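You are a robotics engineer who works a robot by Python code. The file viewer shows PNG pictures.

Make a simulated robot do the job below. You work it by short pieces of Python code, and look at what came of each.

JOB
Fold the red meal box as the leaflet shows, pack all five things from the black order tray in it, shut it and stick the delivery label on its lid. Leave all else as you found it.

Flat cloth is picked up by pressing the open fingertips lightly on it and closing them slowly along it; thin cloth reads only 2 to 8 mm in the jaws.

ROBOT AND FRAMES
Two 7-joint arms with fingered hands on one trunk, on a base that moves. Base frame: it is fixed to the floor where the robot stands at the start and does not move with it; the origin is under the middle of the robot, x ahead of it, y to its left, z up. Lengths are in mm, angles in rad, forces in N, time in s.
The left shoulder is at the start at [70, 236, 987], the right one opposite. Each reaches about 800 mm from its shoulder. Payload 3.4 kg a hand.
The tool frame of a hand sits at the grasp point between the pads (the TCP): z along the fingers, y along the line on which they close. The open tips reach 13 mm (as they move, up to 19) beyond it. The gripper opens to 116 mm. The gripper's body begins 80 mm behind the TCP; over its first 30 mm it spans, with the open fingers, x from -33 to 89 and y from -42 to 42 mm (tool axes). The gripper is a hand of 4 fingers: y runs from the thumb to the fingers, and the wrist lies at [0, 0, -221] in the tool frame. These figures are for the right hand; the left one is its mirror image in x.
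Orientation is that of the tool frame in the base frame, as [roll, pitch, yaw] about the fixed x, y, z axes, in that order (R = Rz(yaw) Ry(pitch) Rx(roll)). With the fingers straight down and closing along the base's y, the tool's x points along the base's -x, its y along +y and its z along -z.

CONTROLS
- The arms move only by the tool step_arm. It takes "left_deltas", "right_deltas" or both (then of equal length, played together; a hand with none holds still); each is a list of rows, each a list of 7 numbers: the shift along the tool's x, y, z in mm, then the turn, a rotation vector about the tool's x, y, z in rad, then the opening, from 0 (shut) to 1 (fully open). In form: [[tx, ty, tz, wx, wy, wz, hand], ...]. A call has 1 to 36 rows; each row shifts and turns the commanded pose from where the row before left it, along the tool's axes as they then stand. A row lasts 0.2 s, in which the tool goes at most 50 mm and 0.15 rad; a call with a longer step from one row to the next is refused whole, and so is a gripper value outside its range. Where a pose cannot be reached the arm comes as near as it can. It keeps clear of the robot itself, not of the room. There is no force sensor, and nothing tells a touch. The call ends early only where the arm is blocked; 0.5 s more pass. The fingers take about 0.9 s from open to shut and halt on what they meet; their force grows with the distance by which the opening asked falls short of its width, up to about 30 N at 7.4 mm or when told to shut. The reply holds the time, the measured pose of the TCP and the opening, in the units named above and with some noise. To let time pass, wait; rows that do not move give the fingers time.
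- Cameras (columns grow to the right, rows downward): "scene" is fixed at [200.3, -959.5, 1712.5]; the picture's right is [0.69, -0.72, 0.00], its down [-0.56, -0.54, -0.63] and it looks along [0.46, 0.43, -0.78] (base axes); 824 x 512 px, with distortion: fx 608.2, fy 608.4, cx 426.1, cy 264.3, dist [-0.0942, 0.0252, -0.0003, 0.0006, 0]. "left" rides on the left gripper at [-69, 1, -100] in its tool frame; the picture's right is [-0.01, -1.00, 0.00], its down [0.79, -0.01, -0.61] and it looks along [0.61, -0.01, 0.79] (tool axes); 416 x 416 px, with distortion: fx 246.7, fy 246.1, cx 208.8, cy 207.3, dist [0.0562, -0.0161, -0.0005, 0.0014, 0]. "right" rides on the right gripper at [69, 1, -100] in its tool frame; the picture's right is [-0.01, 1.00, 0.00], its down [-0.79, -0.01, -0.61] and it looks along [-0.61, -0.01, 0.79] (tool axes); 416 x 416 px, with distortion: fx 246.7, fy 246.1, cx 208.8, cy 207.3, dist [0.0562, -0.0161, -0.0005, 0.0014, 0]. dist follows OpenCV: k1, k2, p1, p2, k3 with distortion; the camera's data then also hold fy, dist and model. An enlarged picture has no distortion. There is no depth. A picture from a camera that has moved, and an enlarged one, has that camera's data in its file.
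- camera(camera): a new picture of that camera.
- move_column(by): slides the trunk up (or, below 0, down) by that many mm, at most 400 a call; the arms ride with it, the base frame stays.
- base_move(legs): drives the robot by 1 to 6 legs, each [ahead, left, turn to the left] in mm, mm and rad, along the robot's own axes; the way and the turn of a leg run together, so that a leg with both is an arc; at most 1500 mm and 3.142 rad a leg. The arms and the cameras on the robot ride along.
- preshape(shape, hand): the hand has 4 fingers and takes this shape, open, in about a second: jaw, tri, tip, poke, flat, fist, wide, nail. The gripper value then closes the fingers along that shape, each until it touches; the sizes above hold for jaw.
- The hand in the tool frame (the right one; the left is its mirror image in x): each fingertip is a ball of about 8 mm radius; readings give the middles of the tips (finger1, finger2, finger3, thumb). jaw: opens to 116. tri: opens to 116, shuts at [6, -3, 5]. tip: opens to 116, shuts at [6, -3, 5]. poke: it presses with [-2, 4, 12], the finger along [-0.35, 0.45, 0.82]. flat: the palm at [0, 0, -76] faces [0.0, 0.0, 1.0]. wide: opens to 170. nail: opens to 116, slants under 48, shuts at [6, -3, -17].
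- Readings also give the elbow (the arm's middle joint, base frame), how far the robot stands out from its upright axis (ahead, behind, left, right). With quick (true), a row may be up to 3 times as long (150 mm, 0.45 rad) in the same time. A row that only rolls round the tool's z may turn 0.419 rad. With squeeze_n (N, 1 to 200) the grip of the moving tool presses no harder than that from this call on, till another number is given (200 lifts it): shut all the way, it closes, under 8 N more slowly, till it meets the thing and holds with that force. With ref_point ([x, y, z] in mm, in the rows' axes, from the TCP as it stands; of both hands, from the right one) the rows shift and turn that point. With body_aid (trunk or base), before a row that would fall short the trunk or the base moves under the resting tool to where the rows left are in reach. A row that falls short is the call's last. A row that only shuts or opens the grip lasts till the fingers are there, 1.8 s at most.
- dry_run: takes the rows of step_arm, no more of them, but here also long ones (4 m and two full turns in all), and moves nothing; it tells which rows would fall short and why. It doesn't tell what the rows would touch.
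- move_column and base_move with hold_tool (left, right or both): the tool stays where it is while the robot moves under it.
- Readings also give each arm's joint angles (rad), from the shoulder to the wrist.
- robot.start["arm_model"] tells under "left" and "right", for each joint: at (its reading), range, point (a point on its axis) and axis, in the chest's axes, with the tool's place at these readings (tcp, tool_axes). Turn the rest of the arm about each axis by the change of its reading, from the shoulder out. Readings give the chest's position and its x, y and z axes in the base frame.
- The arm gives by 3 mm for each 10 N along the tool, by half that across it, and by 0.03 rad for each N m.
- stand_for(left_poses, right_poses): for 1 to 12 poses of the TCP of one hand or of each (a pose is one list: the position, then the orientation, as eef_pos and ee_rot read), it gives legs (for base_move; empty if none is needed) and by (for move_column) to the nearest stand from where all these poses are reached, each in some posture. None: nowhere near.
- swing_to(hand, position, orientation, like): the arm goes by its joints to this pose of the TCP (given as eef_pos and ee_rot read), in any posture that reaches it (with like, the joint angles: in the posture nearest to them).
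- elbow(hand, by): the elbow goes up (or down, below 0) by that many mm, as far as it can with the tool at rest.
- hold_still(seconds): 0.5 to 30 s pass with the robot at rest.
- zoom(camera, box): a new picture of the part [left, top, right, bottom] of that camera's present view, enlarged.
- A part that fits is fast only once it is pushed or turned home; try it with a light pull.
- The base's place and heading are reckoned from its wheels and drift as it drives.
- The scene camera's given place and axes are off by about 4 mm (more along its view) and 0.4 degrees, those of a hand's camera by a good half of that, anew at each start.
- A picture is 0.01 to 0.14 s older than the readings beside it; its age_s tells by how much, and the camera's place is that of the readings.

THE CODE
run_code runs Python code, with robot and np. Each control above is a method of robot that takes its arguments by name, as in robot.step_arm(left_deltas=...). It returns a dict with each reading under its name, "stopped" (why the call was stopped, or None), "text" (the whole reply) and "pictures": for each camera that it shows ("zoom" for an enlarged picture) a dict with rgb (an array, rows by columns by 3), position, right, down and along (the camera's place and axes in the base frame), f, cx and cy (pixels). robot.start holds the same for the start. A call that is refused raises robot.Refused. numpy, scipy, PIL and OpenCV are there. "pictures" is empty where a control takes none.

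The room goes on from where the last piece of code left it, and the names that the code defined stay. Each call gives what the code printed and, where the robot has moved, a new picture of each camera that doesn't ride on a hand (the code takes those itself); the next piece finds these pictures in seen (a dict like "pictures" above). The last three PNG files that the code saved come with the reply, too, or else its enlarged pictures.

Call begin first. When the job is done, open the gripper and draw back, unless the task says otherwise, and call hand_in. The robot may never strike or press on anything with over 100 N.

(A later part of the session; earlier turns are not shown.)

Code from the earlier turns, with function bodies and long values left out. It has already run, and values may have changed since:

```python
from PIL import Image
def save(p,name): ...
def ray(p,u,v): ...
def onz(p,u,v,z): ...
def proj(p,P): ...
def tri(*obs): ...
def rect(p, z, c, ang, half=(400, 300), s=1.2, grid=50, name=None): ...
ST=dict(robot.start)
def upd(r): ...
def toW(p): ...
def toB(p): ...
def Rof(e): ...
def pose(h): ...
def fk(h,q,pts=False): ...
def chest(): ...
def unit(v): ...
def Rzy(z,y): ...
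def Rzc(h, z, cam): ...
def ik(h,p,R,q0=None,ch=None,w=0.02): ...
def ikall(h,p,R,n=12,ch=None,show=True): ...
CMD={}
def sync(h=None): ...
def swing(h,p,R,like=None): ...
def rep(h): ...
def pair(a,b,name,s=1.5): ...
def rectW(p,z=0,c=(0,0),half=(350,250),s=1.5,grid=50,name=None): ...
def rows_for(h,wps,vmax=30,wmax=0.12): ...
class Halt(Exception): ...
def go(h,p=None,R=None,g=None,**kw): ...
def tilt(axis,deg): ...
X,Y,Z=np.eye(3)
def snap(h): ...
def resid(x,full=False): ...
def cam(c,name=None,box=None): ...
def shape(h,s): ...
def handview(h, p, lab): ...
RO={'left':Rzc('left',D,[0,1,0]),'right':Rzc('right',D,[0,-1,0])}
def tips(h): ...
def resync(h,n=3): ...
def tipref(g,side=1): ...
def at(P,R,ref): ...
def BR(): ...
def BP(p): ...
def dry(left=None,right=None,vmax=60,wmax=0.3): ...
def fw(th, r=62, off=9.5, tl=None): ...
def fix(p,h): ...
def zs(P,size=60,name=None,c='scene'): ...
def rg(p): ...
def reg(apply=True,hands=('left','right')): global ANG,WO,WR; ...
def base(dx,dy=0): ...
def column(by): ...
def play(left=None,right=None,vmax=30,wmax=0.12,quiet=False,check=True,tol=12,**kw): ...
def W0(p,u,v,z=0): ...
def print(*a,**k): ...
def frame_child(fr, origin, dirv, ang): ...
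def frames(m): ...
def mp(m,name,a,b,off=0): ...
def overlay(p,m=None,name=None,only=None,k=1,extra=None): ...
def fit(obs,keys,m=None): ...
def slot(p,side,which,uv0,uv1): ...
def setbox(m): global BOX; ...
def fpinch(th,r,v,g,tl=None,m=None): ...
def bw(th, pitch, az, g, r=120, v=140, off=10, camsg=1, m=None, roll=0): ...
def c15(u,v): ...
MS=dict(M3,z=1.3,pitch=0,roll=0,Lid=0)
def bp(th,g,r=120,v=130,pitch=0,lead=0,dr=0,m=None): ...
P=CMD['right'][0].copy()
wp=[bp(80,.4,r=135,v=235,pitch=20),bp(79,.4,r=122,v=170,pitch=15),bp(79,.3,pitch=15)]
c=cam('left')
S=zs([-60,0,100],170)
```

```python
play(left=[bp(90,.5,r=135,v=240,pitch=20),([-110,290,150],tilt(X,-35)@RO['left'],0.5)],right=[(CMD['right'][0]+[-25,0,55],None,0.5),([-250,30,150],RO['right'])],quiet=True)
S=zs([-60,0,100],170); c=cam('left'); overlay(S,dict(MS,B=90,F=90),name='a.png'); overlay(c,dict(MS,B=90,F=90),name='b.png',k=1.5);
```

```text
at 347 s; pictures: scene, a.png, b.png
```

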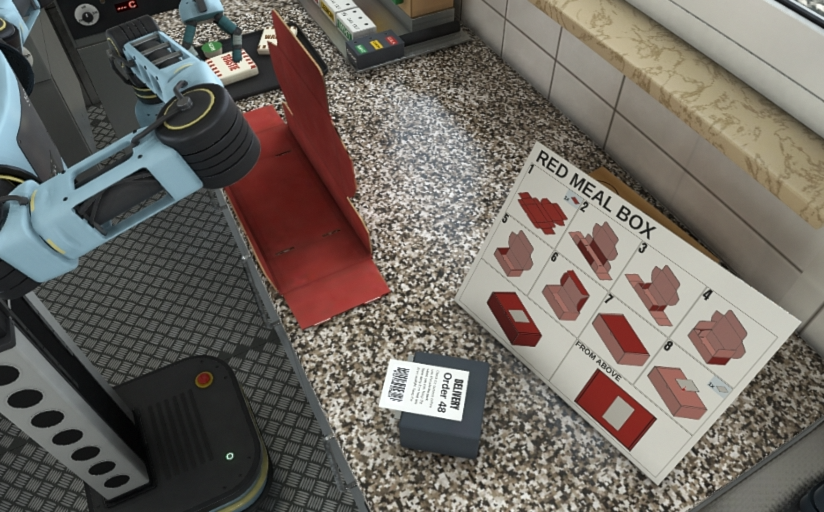

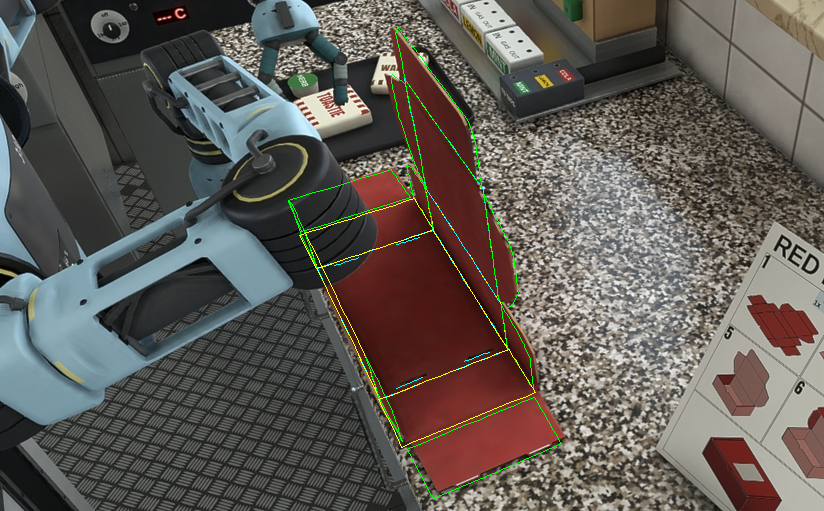

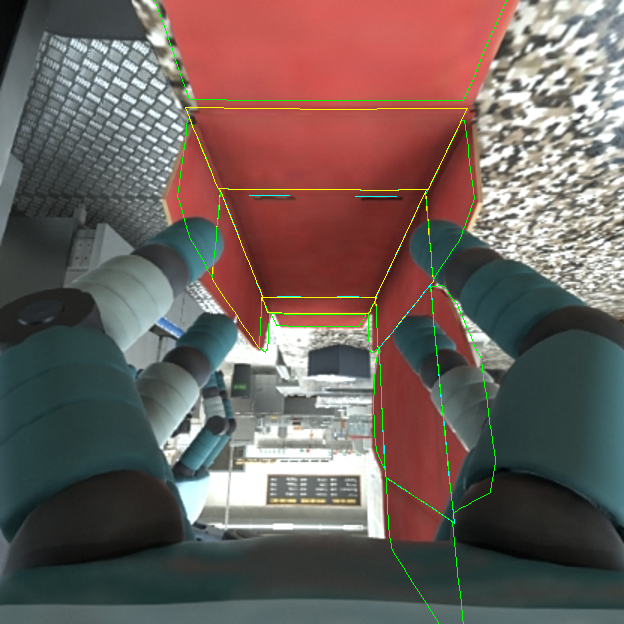

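```python
MS=fit([(S,(439,493),'IR',80,-81.5),(S,(565,438),'IR',80,81.5),(S,(397,28),'T',70,114),(c,c15(165,202),'EFL',82,63.5),(c,c15(481,201),'EBL',82,63.5),(c,c15(180,284),'EFL',10,79)][:5]+slot(S,'R','F',(398,385),(424,376))+slot(S,'R','B',(470,359),(495,350))
  +slot(c,'L','F',c15(253,197),c15(296,198))+slot(c,'L','B',c15(359,198),c15(402,198)),['x','y','yaw','B','F','Lid'],dict(MS,B=90,F=84))
overlay(c,name='b.png',k=1.5); overlay(S,name='a.png');
```

```text
{'x': -97.0, 'y': -1.2, 'yaw': 0.6, 'B': 89.9, 'F': 80.6, 'Lid': 0.9} res [ 0.6  3.4  1.5  2.6 -0.  -0.1  0.6 -3.7 -0.  -2.2  2.6  1.4  2.7  0.2 -1.8  0.9 -1.9  0.2  0.4 -0.9 -1.3 -1.4  0.7 -1.4 -0.7 -1.6]
at 347 s; pictures: b.png, a.png
```

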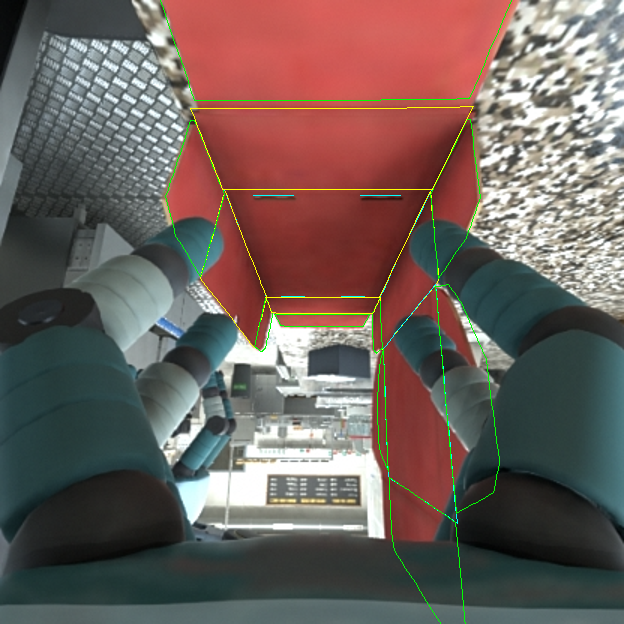

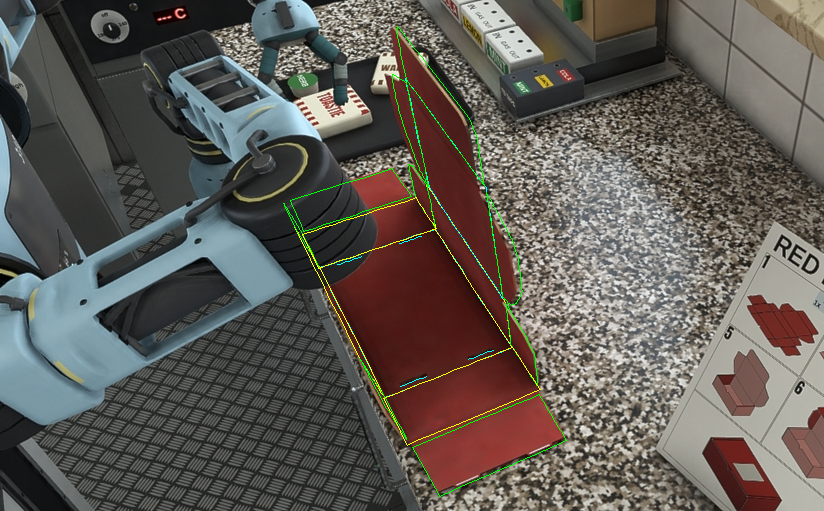

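```python
def BX(p,m=None):
    m=m or MS; return tilt(Z,m['yaw'])@np.array(p,float)+np.array([m['x'],m['y'],0])
def BRot(m=None): return tilt(Z,(m or MS)['yaw'])
def hold(h,u,v,g=0.7,press=5,R=None,top=120):
    R=BRot()@(RO[h] if R is None else R)
    play(**{h:[(BX([u,v,top]),R,g)]},quiet=True); resync(h,2)
    play(**{h:[(BX([u,v,top]),R,g),(BX([u,v,26]),)]},quiet=True,vmax=25)
    play(**{h:[(BX([u,v,17-press]),)]},vmax=5)
def earpose(side,fb,phi,zt=45,g=0.5,dv=0,du=0,tl=25):
    sg=1 if side=='L' else -1; su=1 if fb=='B' else -1; h='left' if sg>0 else 'right'; t=np.radians(phi)
    if phi<=90:
        r=66 if phi<=60 else 66+(phi-60)/30*14
        c=np.array([87,132])+r*np.array([-np.sin(t),np.cos(t)])+10.5*np.array([np.cos(t),np.sin(t)]); c[0]+=19
    else:
        s=t-np.pi/2; r=(42-10.5*np.sin(s))/np.cos(s); c=np.array([26,132-r*np.sin(s)+10.5*np.cos(s)])
    R=BRot()@Rzc(h,[0,-sg*np.sin(np.radians(tl)),-np.cos(np.radians(tl))],[-1,0,0])
    sd=1 if (R[:,1]@(BRot()@[0,-sg,0]))>0 else -1
    return (at(BX([su*(c[0]+du),sg*(c[1]+dv),zt]),R,tipref(g,sd)),R,g)
hold('right',0,-45)
w=earpose('L','F',-14)
path=[earpose('L','F',p) for p in (0,20,40,60,75,90,100,112,124,135)]
dry(left=[(w[0]+[0,30,80],w[1],0.5),w]+path)
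```

```text
right p [-95.3 -44.7  16.8] err [1.3 1.5 4.8] rot [ 0.2  0.2 -0.4] w 80.4 q [1.6, 0.33, -1.87, 1.6, -1.55, 1.28, 1.25]
left 18 every row is in reach
left fingertips at the last pose, as now bent (base frame): [[596.0, -71.0, 926.0], [632.0, -82.0, 926.0], [651.0, -18.0, 895.0], [615.0, -7.0, 895.0]]
at 353 s; pictures: scene
```

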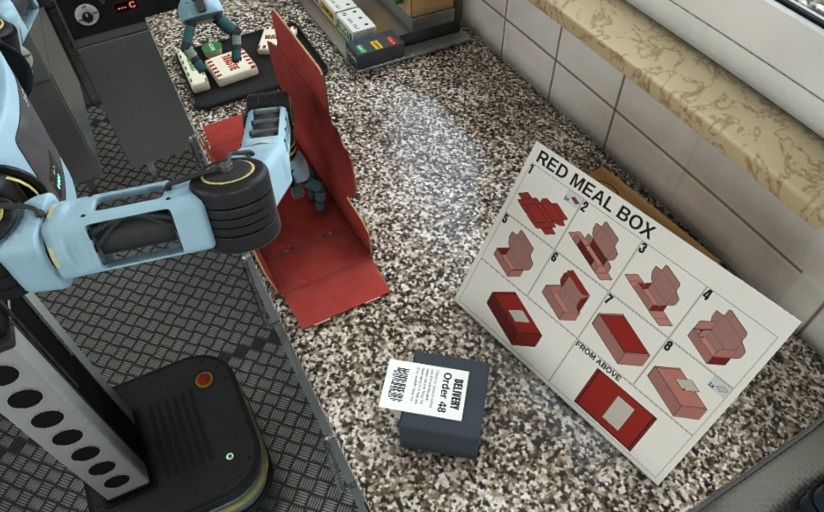

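```python
def fold_ear(side,fb,end=135,start=-18,first=True):
    h='left' if side=='L' else 'right'; sg=1 if side=='L' else -1
    if first:
        w=earpose(side,fb,start,zt=48,dv=0)
        hi=(w[0]+BRot()@[0,sg*70,60],w[1],0.5)
        play(**{h:[hi]},quiet=True); resync(h,2)
        play(**{h:[hi,(w[0]+BRot()@[0,sg*15,0],),w]},quiet=True,vmax=20)
        angs=[0,20,40,60,75,90,100,112,124]
    else: angs=[75,90,100,112,124]
    play(**{h:[earpose(side,fb,p,zt=48) for p in [a for a in angs if a<end-4]+[end]]},vmax=9)
    a=cam(h)
    play(**{h:[earpose(side,fb,p,zt=48) for p in (115,100)]+[earpose(side,fb,90.1,zt=48,dv=25)]},vmax=12,quiet=True)
    return a,cam(h)
a,b=fold_ear('L','F')
def two(a,ma,b,mb,name,k=1.5):
    Image.fromarray(np.hstack([np.array(overlay(a,ma,k=k)),np.array(overlay(b,mb,k=k))])).save(name)
two(a,dict(MS,EFL=135),b,dict(MS,EFL=90),'a.png')
```

```text
left p [-122.9  138.1   37.8] err [ 1.6 -1.   0.9] rot [-0.  -0.2  0.2] w 58.3 q [1.13, 1.1, -1.32, 2.01, -1.53, 1.18, 2.42]
at 367 s; pictures: scene, a.png
```

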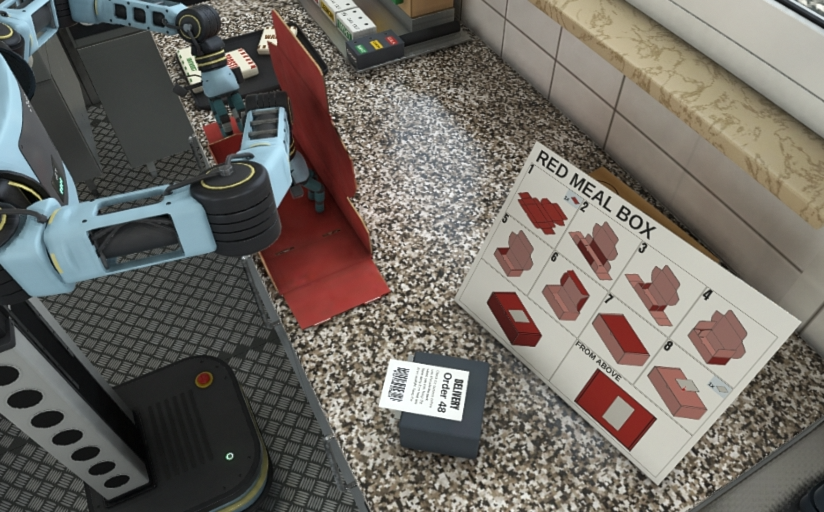

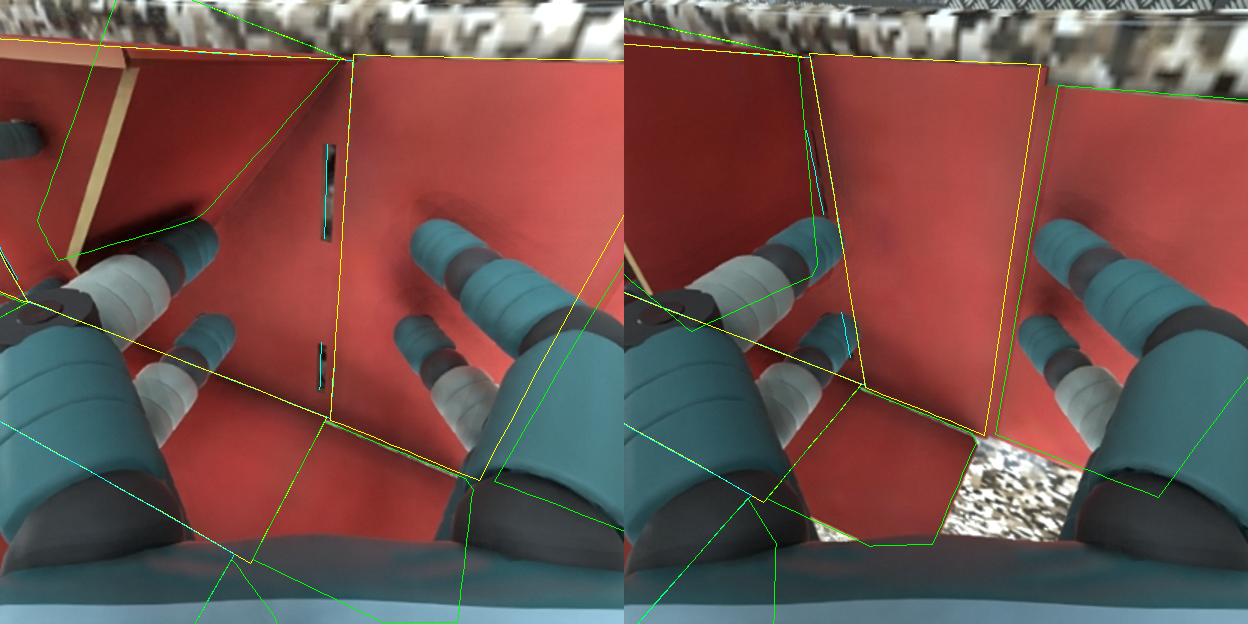

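```python
w=earpose('L','B',-18,zt=48)
play(left=[(CMD['left'][0]+[0,60,40],)],quiet=True)
c=cam('left')
a,b=fold_ear('L','B',end=138)
play(left=[(CMD['left'][0]+[-20,20,110],)],quiet=True); d=cam('left')
two(a,dict(MS,EFL=90,F=90,EBL=138),d,dict(MS,EFL=90,F=90,EBL=90),'a.png')
```

```text
left p [-73.  139.8  36.6] err [-0.6  4.  -0.3] rot [-1.2 -0.5  0.4] w 57.8 q [1.11, 0.97, -1.26, 1.78, -1.51, 1.23, 2.31]
at 381 s; pictures: scene, a.png
```

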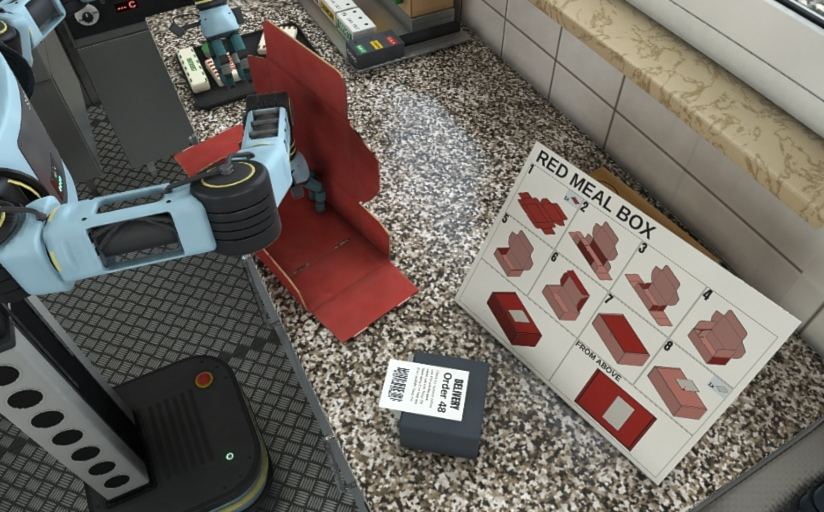

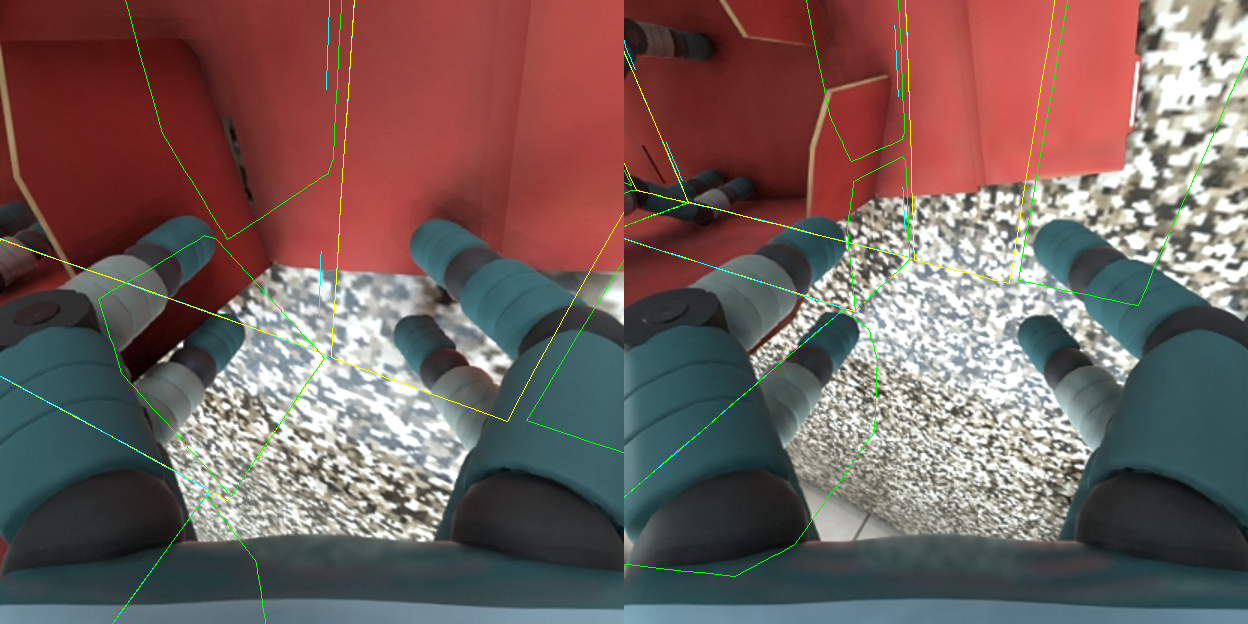

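```python
play(right=[(CMD['right'][0]+[0,0,15],),(CMD['right'][0]+[-10,0,130],tilt(Z,12)@RO['right'],0.5),([-250,0,160],RO['right'])],quiet=True)
play(left=[([-150,260,160],tilt(X,-25)@RO['left'],0.6)],quiet=True)
S=zs([-80,0,100],170,'a.png'); c=cam('left'); Image.fromarray(c['rgb']).resize((832,832),Image.BICUBIC).save('b.png')
```

```text
at 387 s; pictures: scene, a.png, b.png
```

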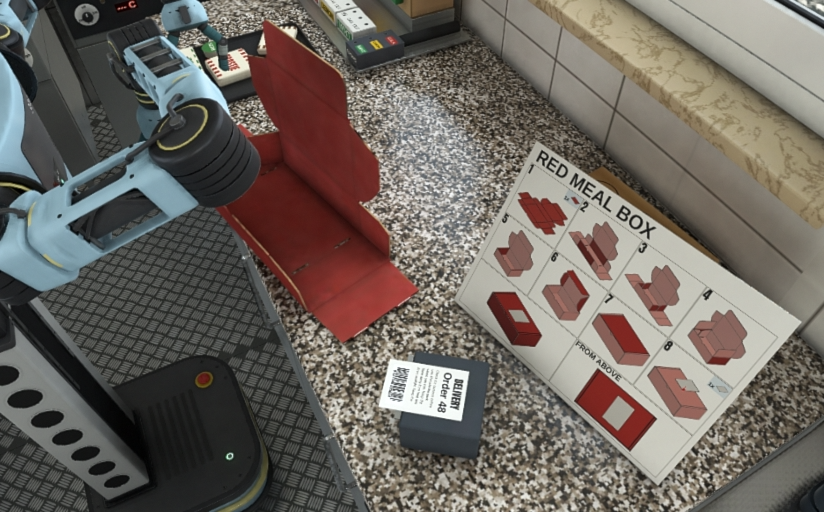

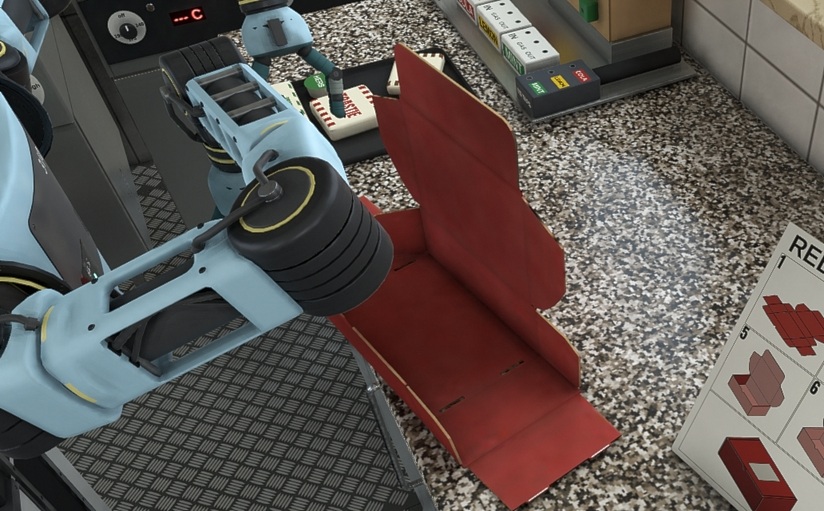

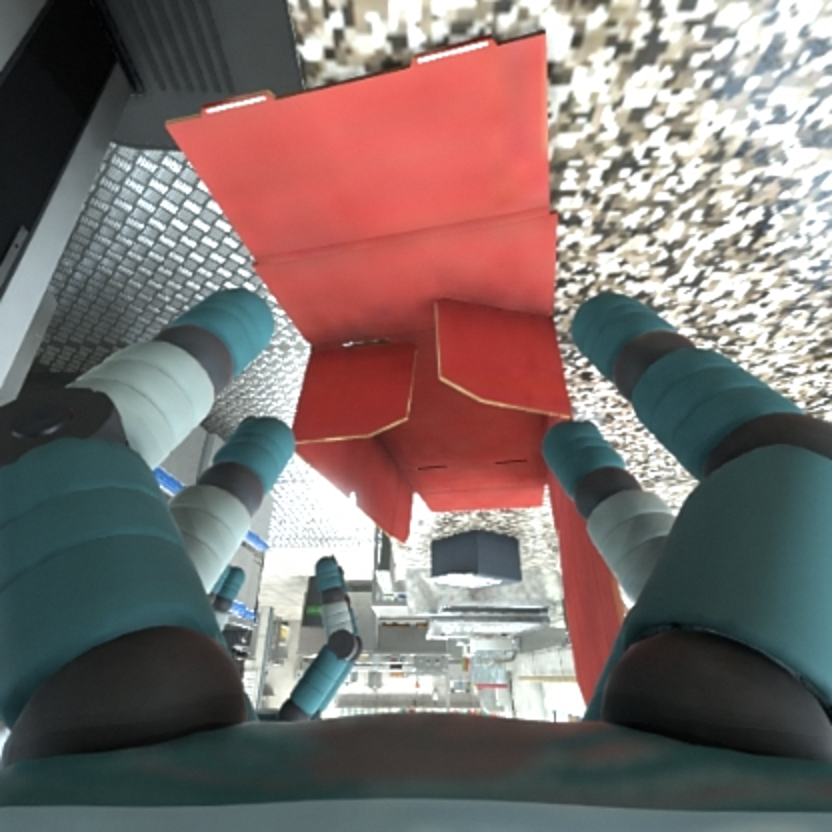

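```python
def ck(k): return lambda u,v:((u+.5)/k-.5,(v+.5)/k-.5)
c2=ck(2)
MS=fit([(S,(514,510),'IR',80,-81.5),(S,(620,437),'IR',80,81.5),(S,(521,196),'Lid',169,-122),(S,(538,309),'B',81.7,-130),(S,(449,438),'EFR',82,63.5),(c,c2(166,123),'IL',80,-81.5),(c,c2(546,33),'IL',80,81.5),
 (c,c2(407,418),'EFL',82,63.5),(c,c2(416,345),'EFL',82,5),(c,c2(296,442),'EFL',0,80),(c,c2(440,378),'EBL',82,63.5),(c,c2(435,301),'EBL',82,5),(c,c2(569,417),'EBL',0,80)]
 +slot(S,'R','F',(441,412),(464,398))+slot(S,'R','B',(501,374),(524,362)),['x','y','yaw','B','F','Lid','EFL','EBL'],dict(MS,yaw=15,EFL=95,EBL=70,F=90))
overlay(c,name='b.png',k=2); overlay(S,name='a.png');
```

```text
{'x': -114.3, 'y': -45.9, 'yaw': 12.8, 'B': 88.2, 'F': 84.2, 'Lid': 1.0, 'EFL': 88.0, 'EBL': 62.9} res [-0.   5.   3.   1.2 -0.4 -0.8 -2.   1.   4.4  0.9  0.  -2.1 -0.2 -3.9  0.1  0.2  0.3 -0.4 -3.5  0.5  0.2  0.3  0.5  0.1  1.5 -0.2 -0.1  1.5  0.5  0.9  0.7
  2.  -0.3  0.4]
at 387 s; pictures: b.png, a.png
```

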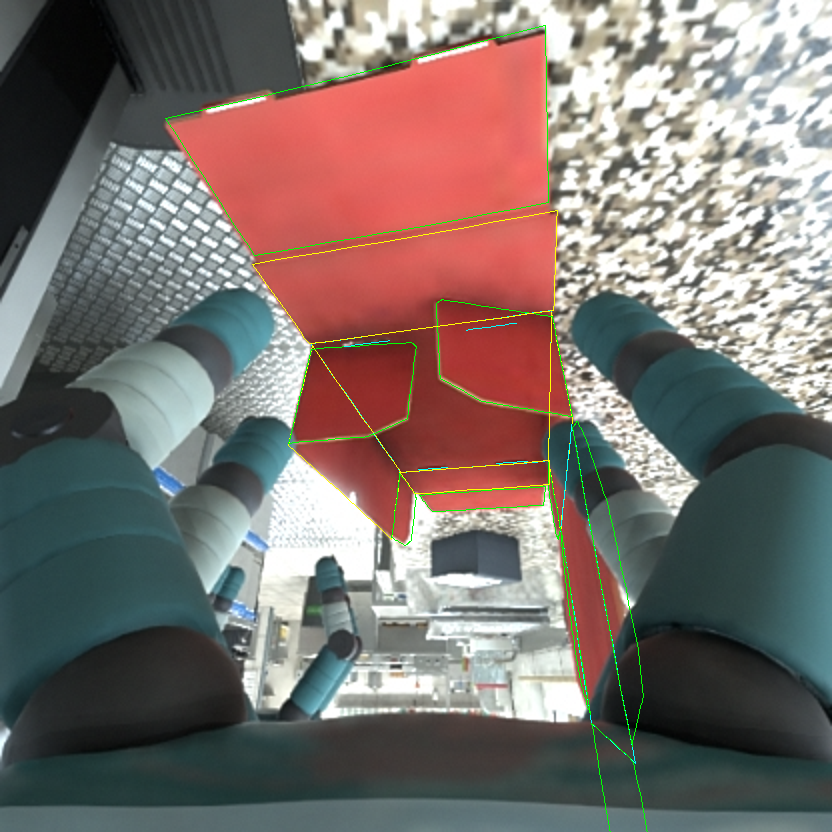

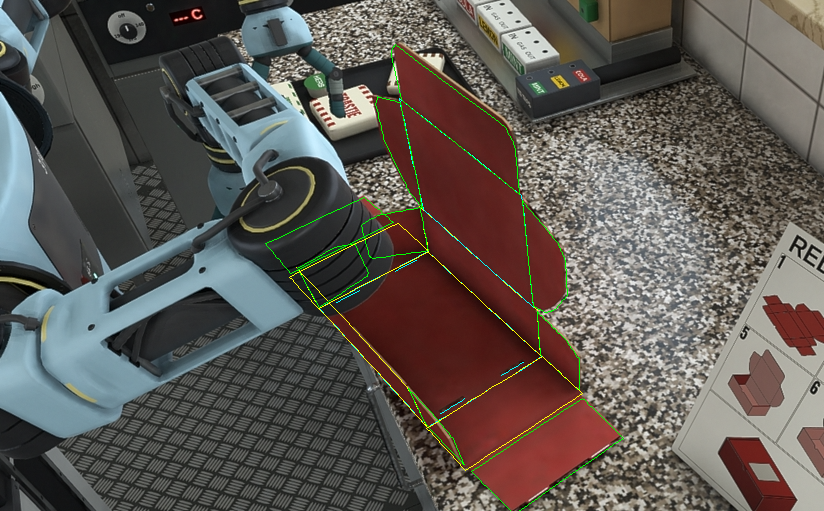

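```python
def place(x,y,yaw,v=30,h='right'):
    global MS
    th=MS['F']; w=fpinch(th,62,v,0.35)
    play(right=[(w[0]+[0,0,70],w[1],0.35)],quiet=True); resync('right',2)
    play(right=[(w[0]+[0,0,70],w[1],0.35),w],vmax=15,quiet=True)
    play(right=[(None,None,0.0)],quiet=True)
    M2=dict(MS,x=x,y=y,yaw=yaw)
    play(right=[fpinch(th,62,v,0,m=M2)],vmax=7,wmax=0.03); MS=M2
    play(right=[(None,None,0.4)],quiet=True); play(right=[(CMD['right'][0]+[0,0,60],)],quiet=True)
place(-140,0,0)
play(left=[([-140,270,160],)],quiet=True)
S=zs([-110,0,100],170); c=cam('left'); overlay(c,name='b.png',k=2); overlay(S,name='a.png');
```

```text
right p [-234.8   28.7   69.8] err [-0.8 -1.3  1.8] rot [-0.2  0.2 -0.1] w 2.0 q [1.73, 0.14, -1.78, 2.01, -1.6, 1.36, 1.86]
at 400 s; pictures: scene, b.png, a.png
```

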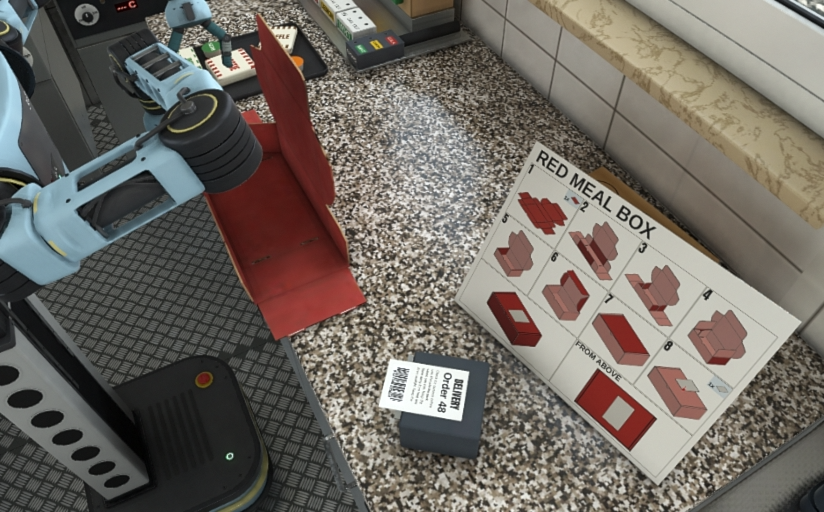

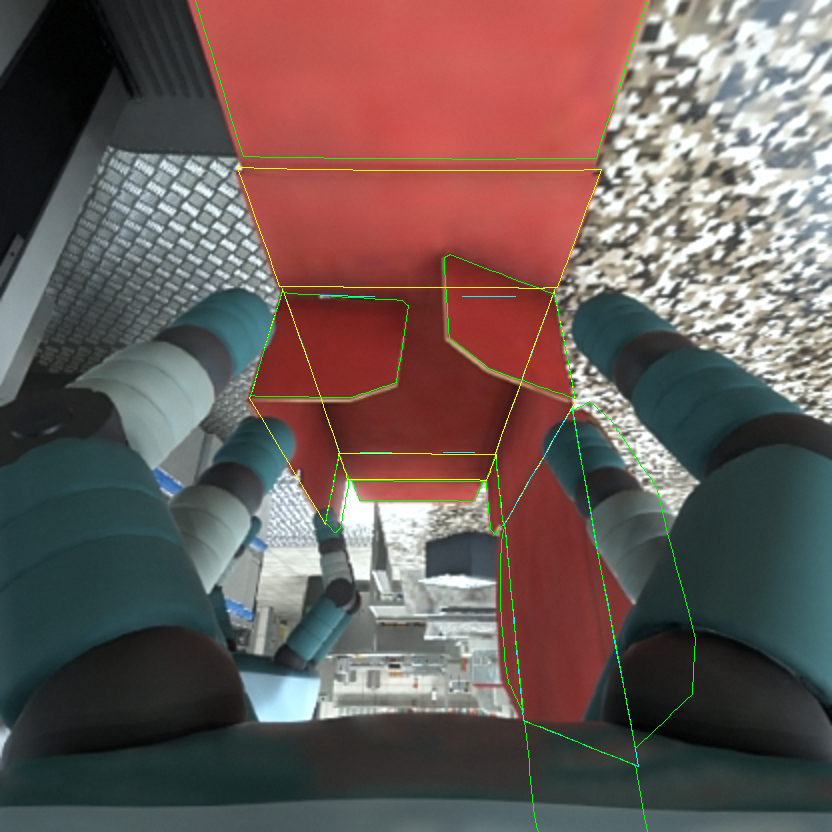

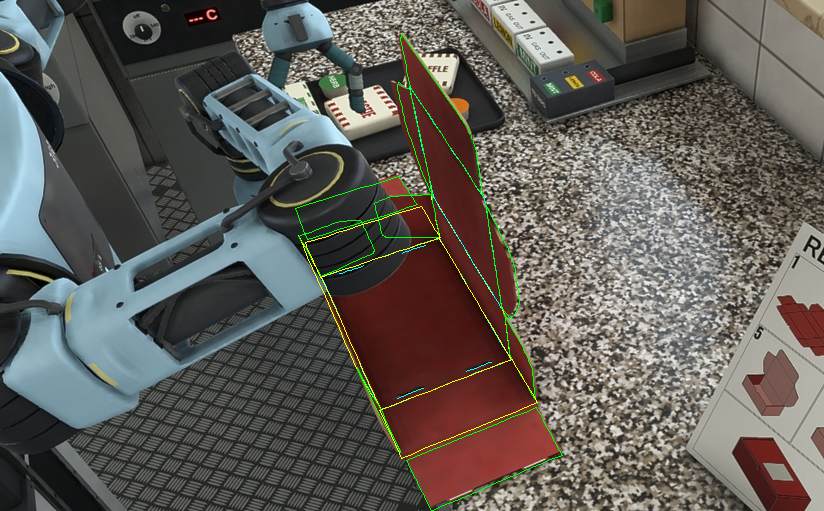

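```python
hold('right',8,20,g=0.85,press=7)
w=earpose('L','B',50,zt=48)
play(left=[(w[0]+[0,40,70],w[1],0.5)],quiet=True); resync('left',2)
play(left=[(w[0]+[0,40,70],w[1],0.5),(w[0]+[0,15,0],),w],vmax=20,quiet=True)
play(left=[earpose('L','B',p,zt=48) for p in (60,75,90,100)],vmax=7); a=cam('left')
play(left=[earpose('L','B',p,zt=48) for p in (110,120)],vmax=5); b=cam('left')
two(a,dict(MS,EBL=100),b,dict(MS,EBL=120),'a.png')
S=zs([-110,0,100],170); overlay(S,name='b.png');
```

```text
right p [-131.8   19.5   15. ] err [ 0.2 -0.5  5. ] rot [ 0.   0.1 -0.1] w 97.7 q [1.58, 0.15, -1.83, 1.58, -1.56, 1.31, 1.42]
left p [-113.3  170.1   37.2] err [ 0.7 -0.8  0.3] rot [-0.2  0.2 -0.3] w 57.8 q [1.07, 1.14, -1.26, 1.94, -1.48, 1.21, 2.28]
left p [-113.9  156.9   38.4] err [0.1 1.3 1.5] rot [-0.2  0.2 -0.3] w 58.7 q [1.08, 1.11, -1.26, 1.95, -1.5, 1.21, 2.33]
at 415 s; pictures: scene, a.png, b.png
```

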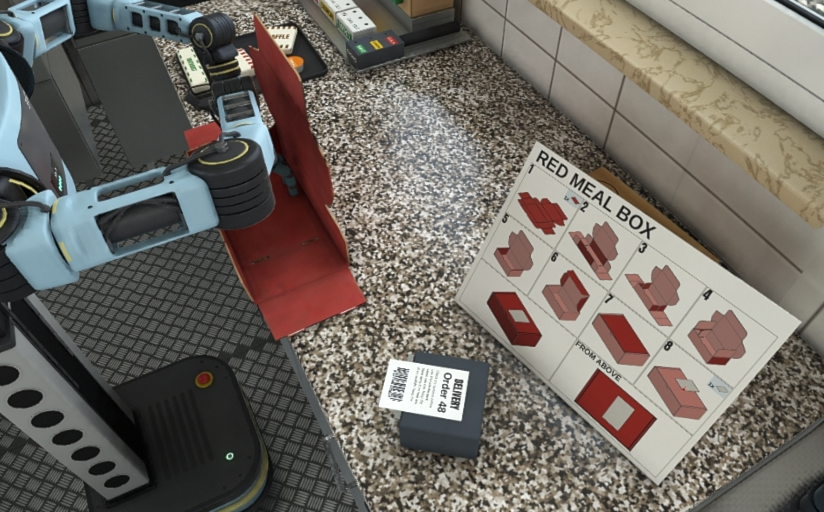

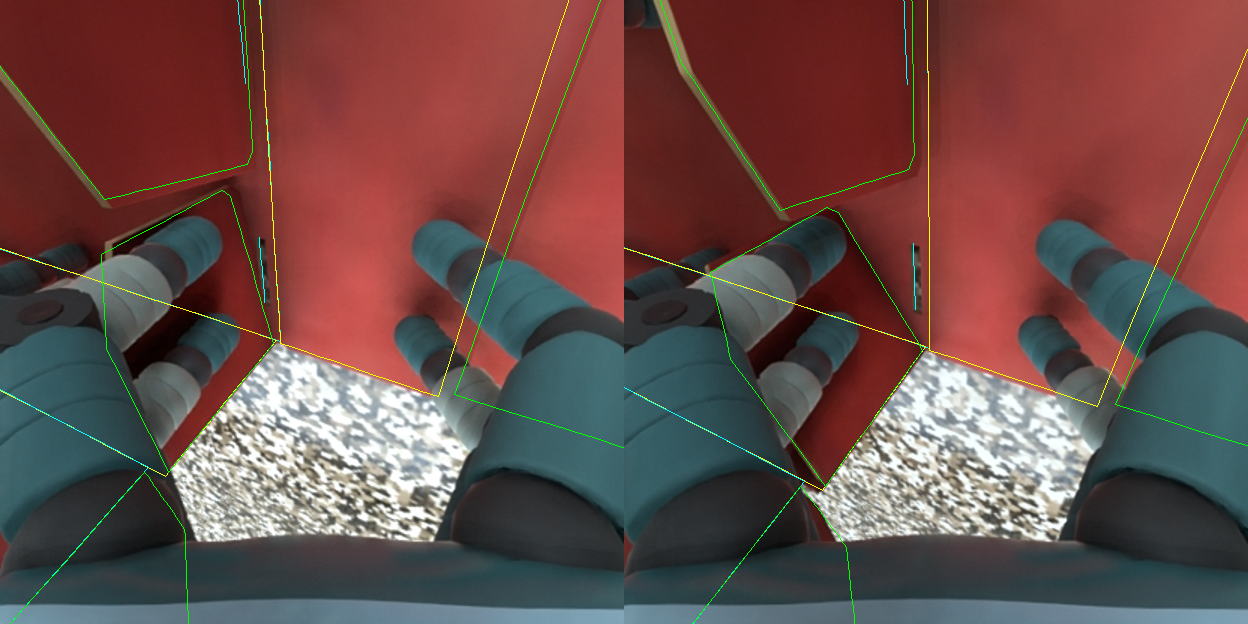

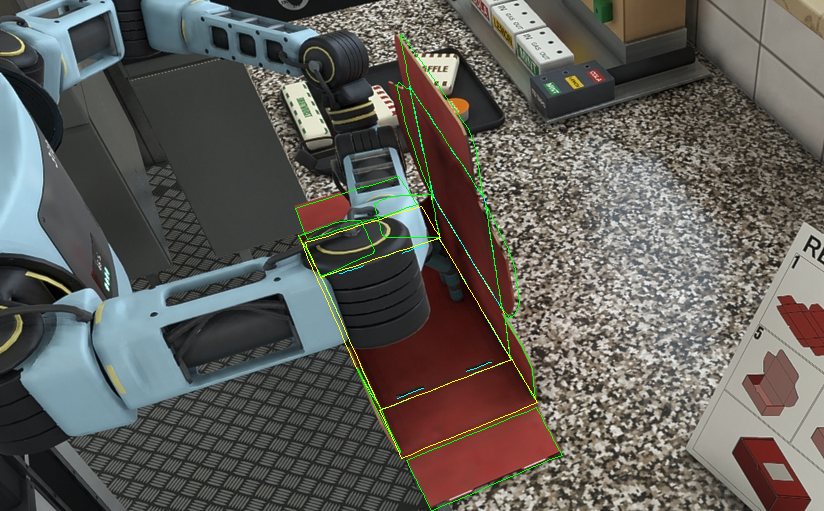

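```python
play(left=[earpose('L','B',p,zt=48) for p in (130,138)],vmax=5); a=cam('left')
play(left=[earpose('L','B',p,zt=48) for p in (115,100)]+[earpose('L','B',90.1,zt=48,dv=25)],vmax=12,quiet=True)
play(left=[(CMD['left'][0]+[-10,50,70],),([-140,270,160],tilt(X,-25)@RO['left'],0.6)],quiet=True)
b=cam('left'); two(a,dict(MS,EBL=138),b,dict(MS,EBL=90),'a.png',k=2)
```

```text
left p [-113.5  136.5   37. ] err [ 0.5 -0.2  0.1] rot [-0.2  0.2 -0.3] w 58.5 q [1.1, 1.06, -1.29, 1.95, -1.53, 1.2, 2.38]
at 422 s; pictures: scene, a.png
```

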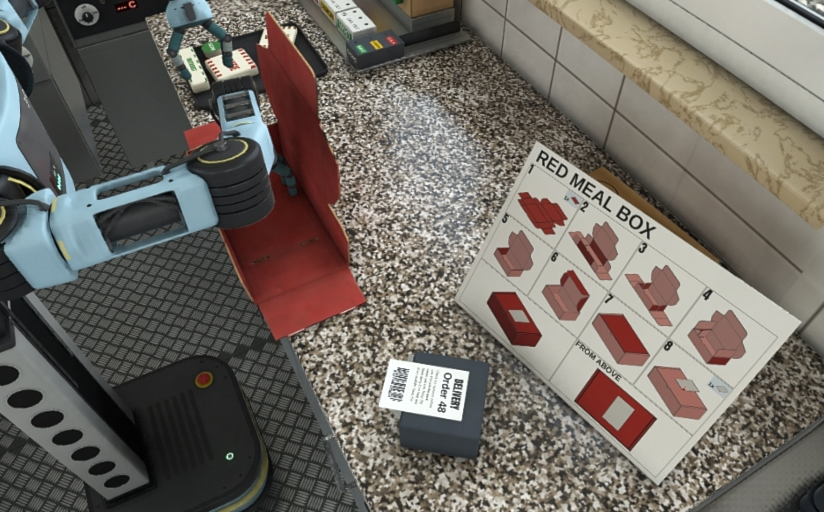

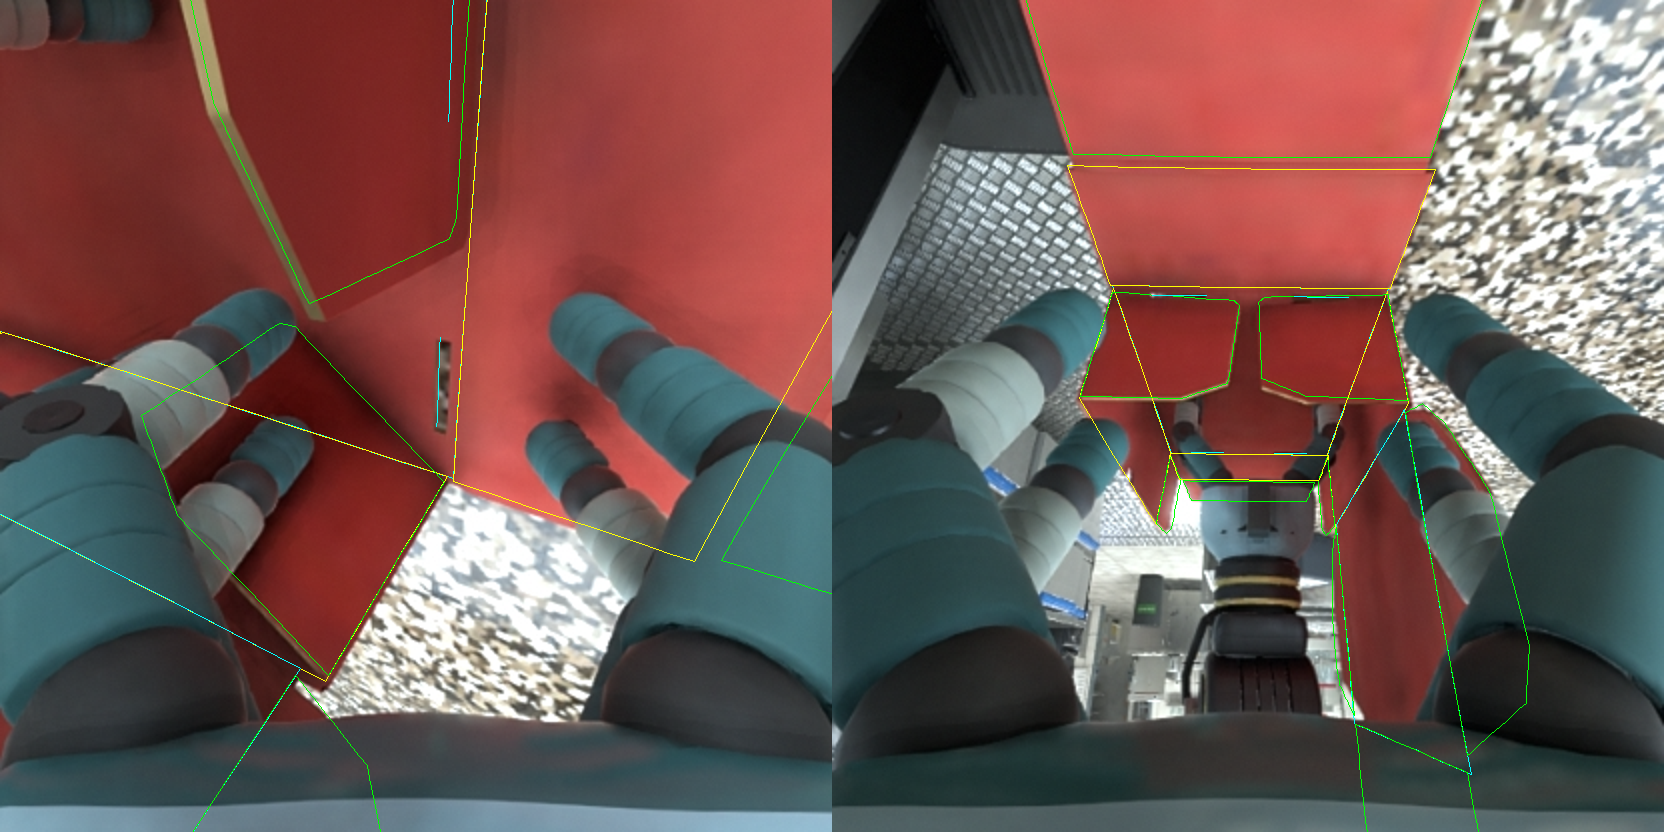

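```python
MS=fit([(b,c2(1228-832,384),'EFL',82,63.5),(b,c2(1080-832,399),'EFL',0,80),(b,c2(1262-832,388),'EBL',82,63.5),(b,c2(1410-832,401),'EBL',0,80),(b,c2(1240-832,304),'EFL',82,7),(b,c2(1260-832,309),'EBL',82,7)],['F','B','EFL','EBL'],dict(MS,EBL=92))
play(right=[(CMD['right'][0]+[0,0,15],),(CMD['right'][0]+[-5,0,135],None,0.5),([-150,-120,160],),([-130,-270,160],)],left=[([-90,290,160],)],quiet=True)
base(-60,10); reg()
play(left=[([-150,200,160],RO['left'])],quiet=True)
hold('left',8,-20,g=0.85,press=7,top=135)
S=zs([-110,0,100],170); overlay(S,name='b.png');
```

```text
{'F': 84.2, 'B': 87.6, 'EFL': 87.6, 'EBL': 95.2} res [-0.1 -0.7  0.1 -1.4  0.5 -1.1 -0.1 -0.3 -0.1  0.6 -0.4  0.9]
chest [-603.6   -3.   319.2] [124.0, -33.7, -0.311]
reg n 82 V range -392.0 296.0 shift [-0.3 -0.1 -4.3] res 1.55
left p [-132.7  -18.3   15.8] err [-0.7  1.7  5.8] rot [-0.2 -0.  -0.3] w 98.2 q [1.31, 0.21, -1.5, 1.41, -1.82, 1.54, 1.2]
at 438 s; pictures: scene, b.png
```

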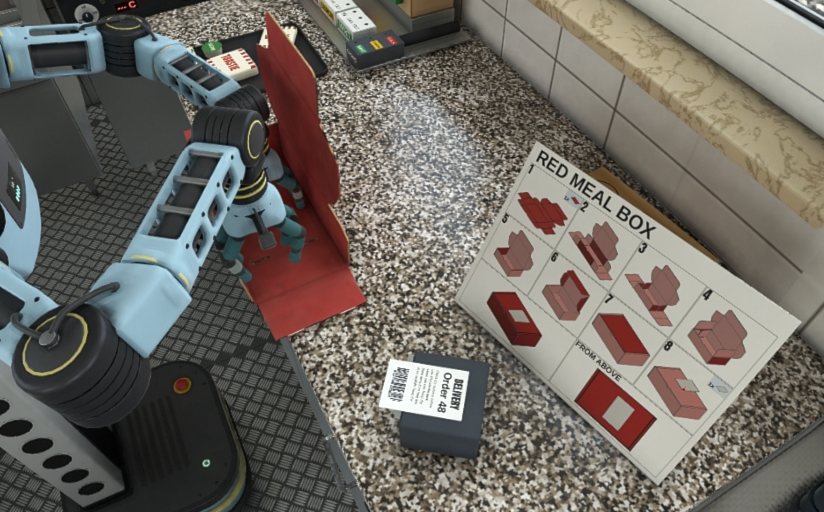

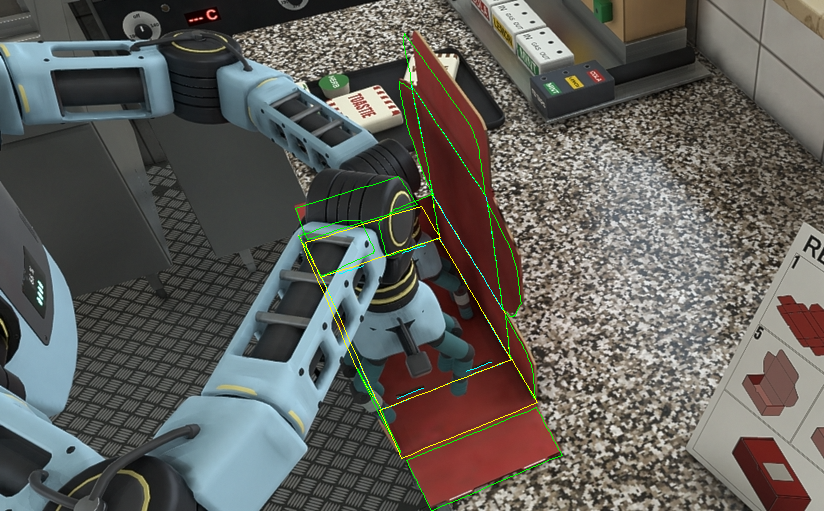

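```python
MS['B']=86
a,b=fold_ear('R','F',end=139)
two(a,dict(MS,EFR=139),b,dict(MS,EFR=90),'a.png')
play(right=[(CMD['right'][0]+[0,-60,40],)],quiet=True)
S=zs([-110,-60,60],120); overlay(S,dict(MS,EFR=90),name='b.png');
```

```text
right p [-166.  -135.8   36.5] err [-0.  -0.4 -0.4] rot [-0.3  0.2 -0.4] w 58.6 q [1.55, 0.96, -1.82, 1.91, -1.38, 0.99, 2.41]
at 453 s; pictures: scene, a.png, b.png
```

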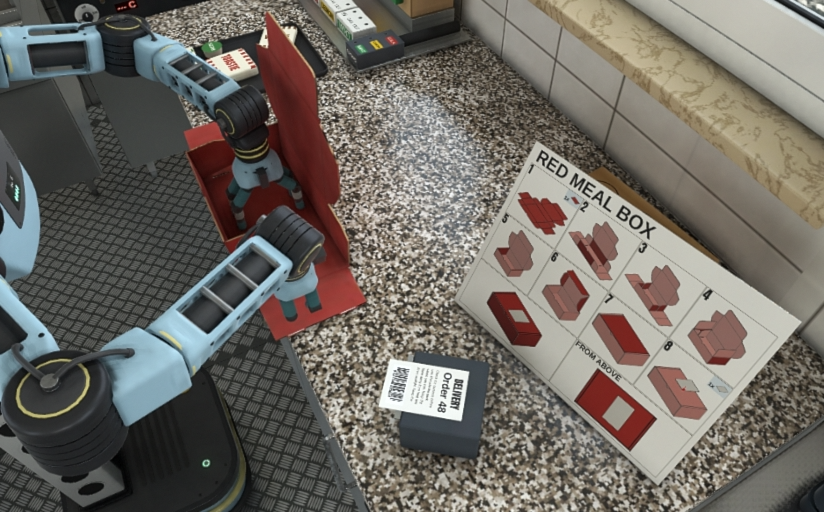

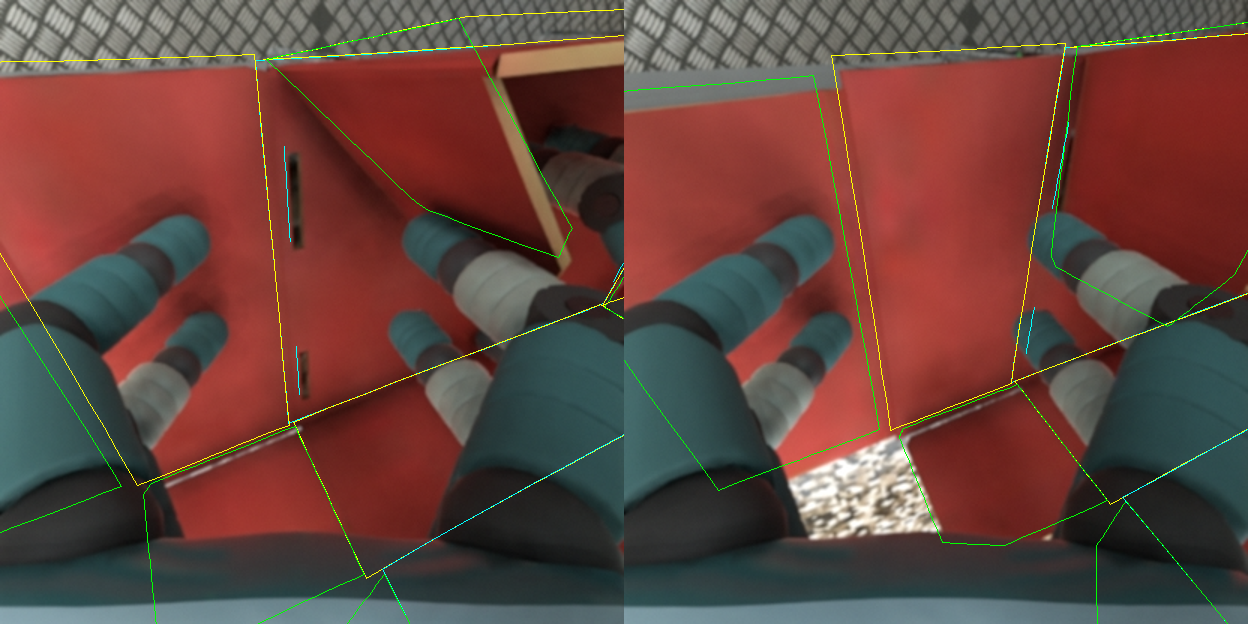

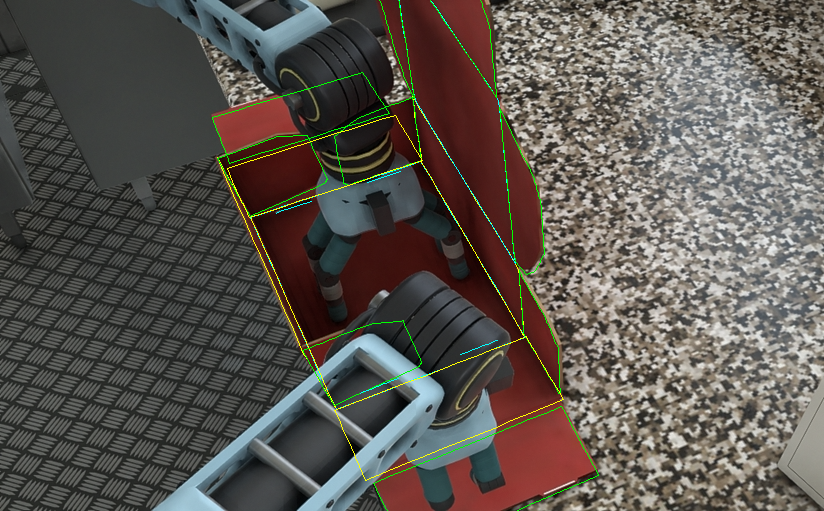

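```python
MS['EFR']=90; MSR=dict(MS); MS=dict(MS,x=MS['x']+2.5,y=MS['y']+3)
w=earpose('R','B',-16,zt=48); hi=(w[0]+[0,-60,50],w[1],0.5)
play(right=[hi,(w[0]+[0,-15,0],),w],vmax=20)
a=cam('right')
play(right=[earpose('R','B',p,zt=48) for p in (0,20,40,60,75)],vmax=7); b=cam('right')
two(a,MS,b,dict(MS,EBR=75),'a.png')
```

```text
right p [  -2.4 -227.8   36.1] err [ 0.8 -2.6 -0.8] rot [-0.2  0.2 -0.5] w 58.7 q [1.46, 0.6, -1.68, 0.89, -1.11, 1.28, 1.76]
right p [ -98.5 -194.4   35.1] err [ 0.8 -0.7 -1.8] rot [-0.2  0.1 -0.4] w 58.3 q [1.49, 0.92, -1.73, 1.57, -1.24, 1.1, 2.1]
at 461 s; pictures: scene, a.png
```

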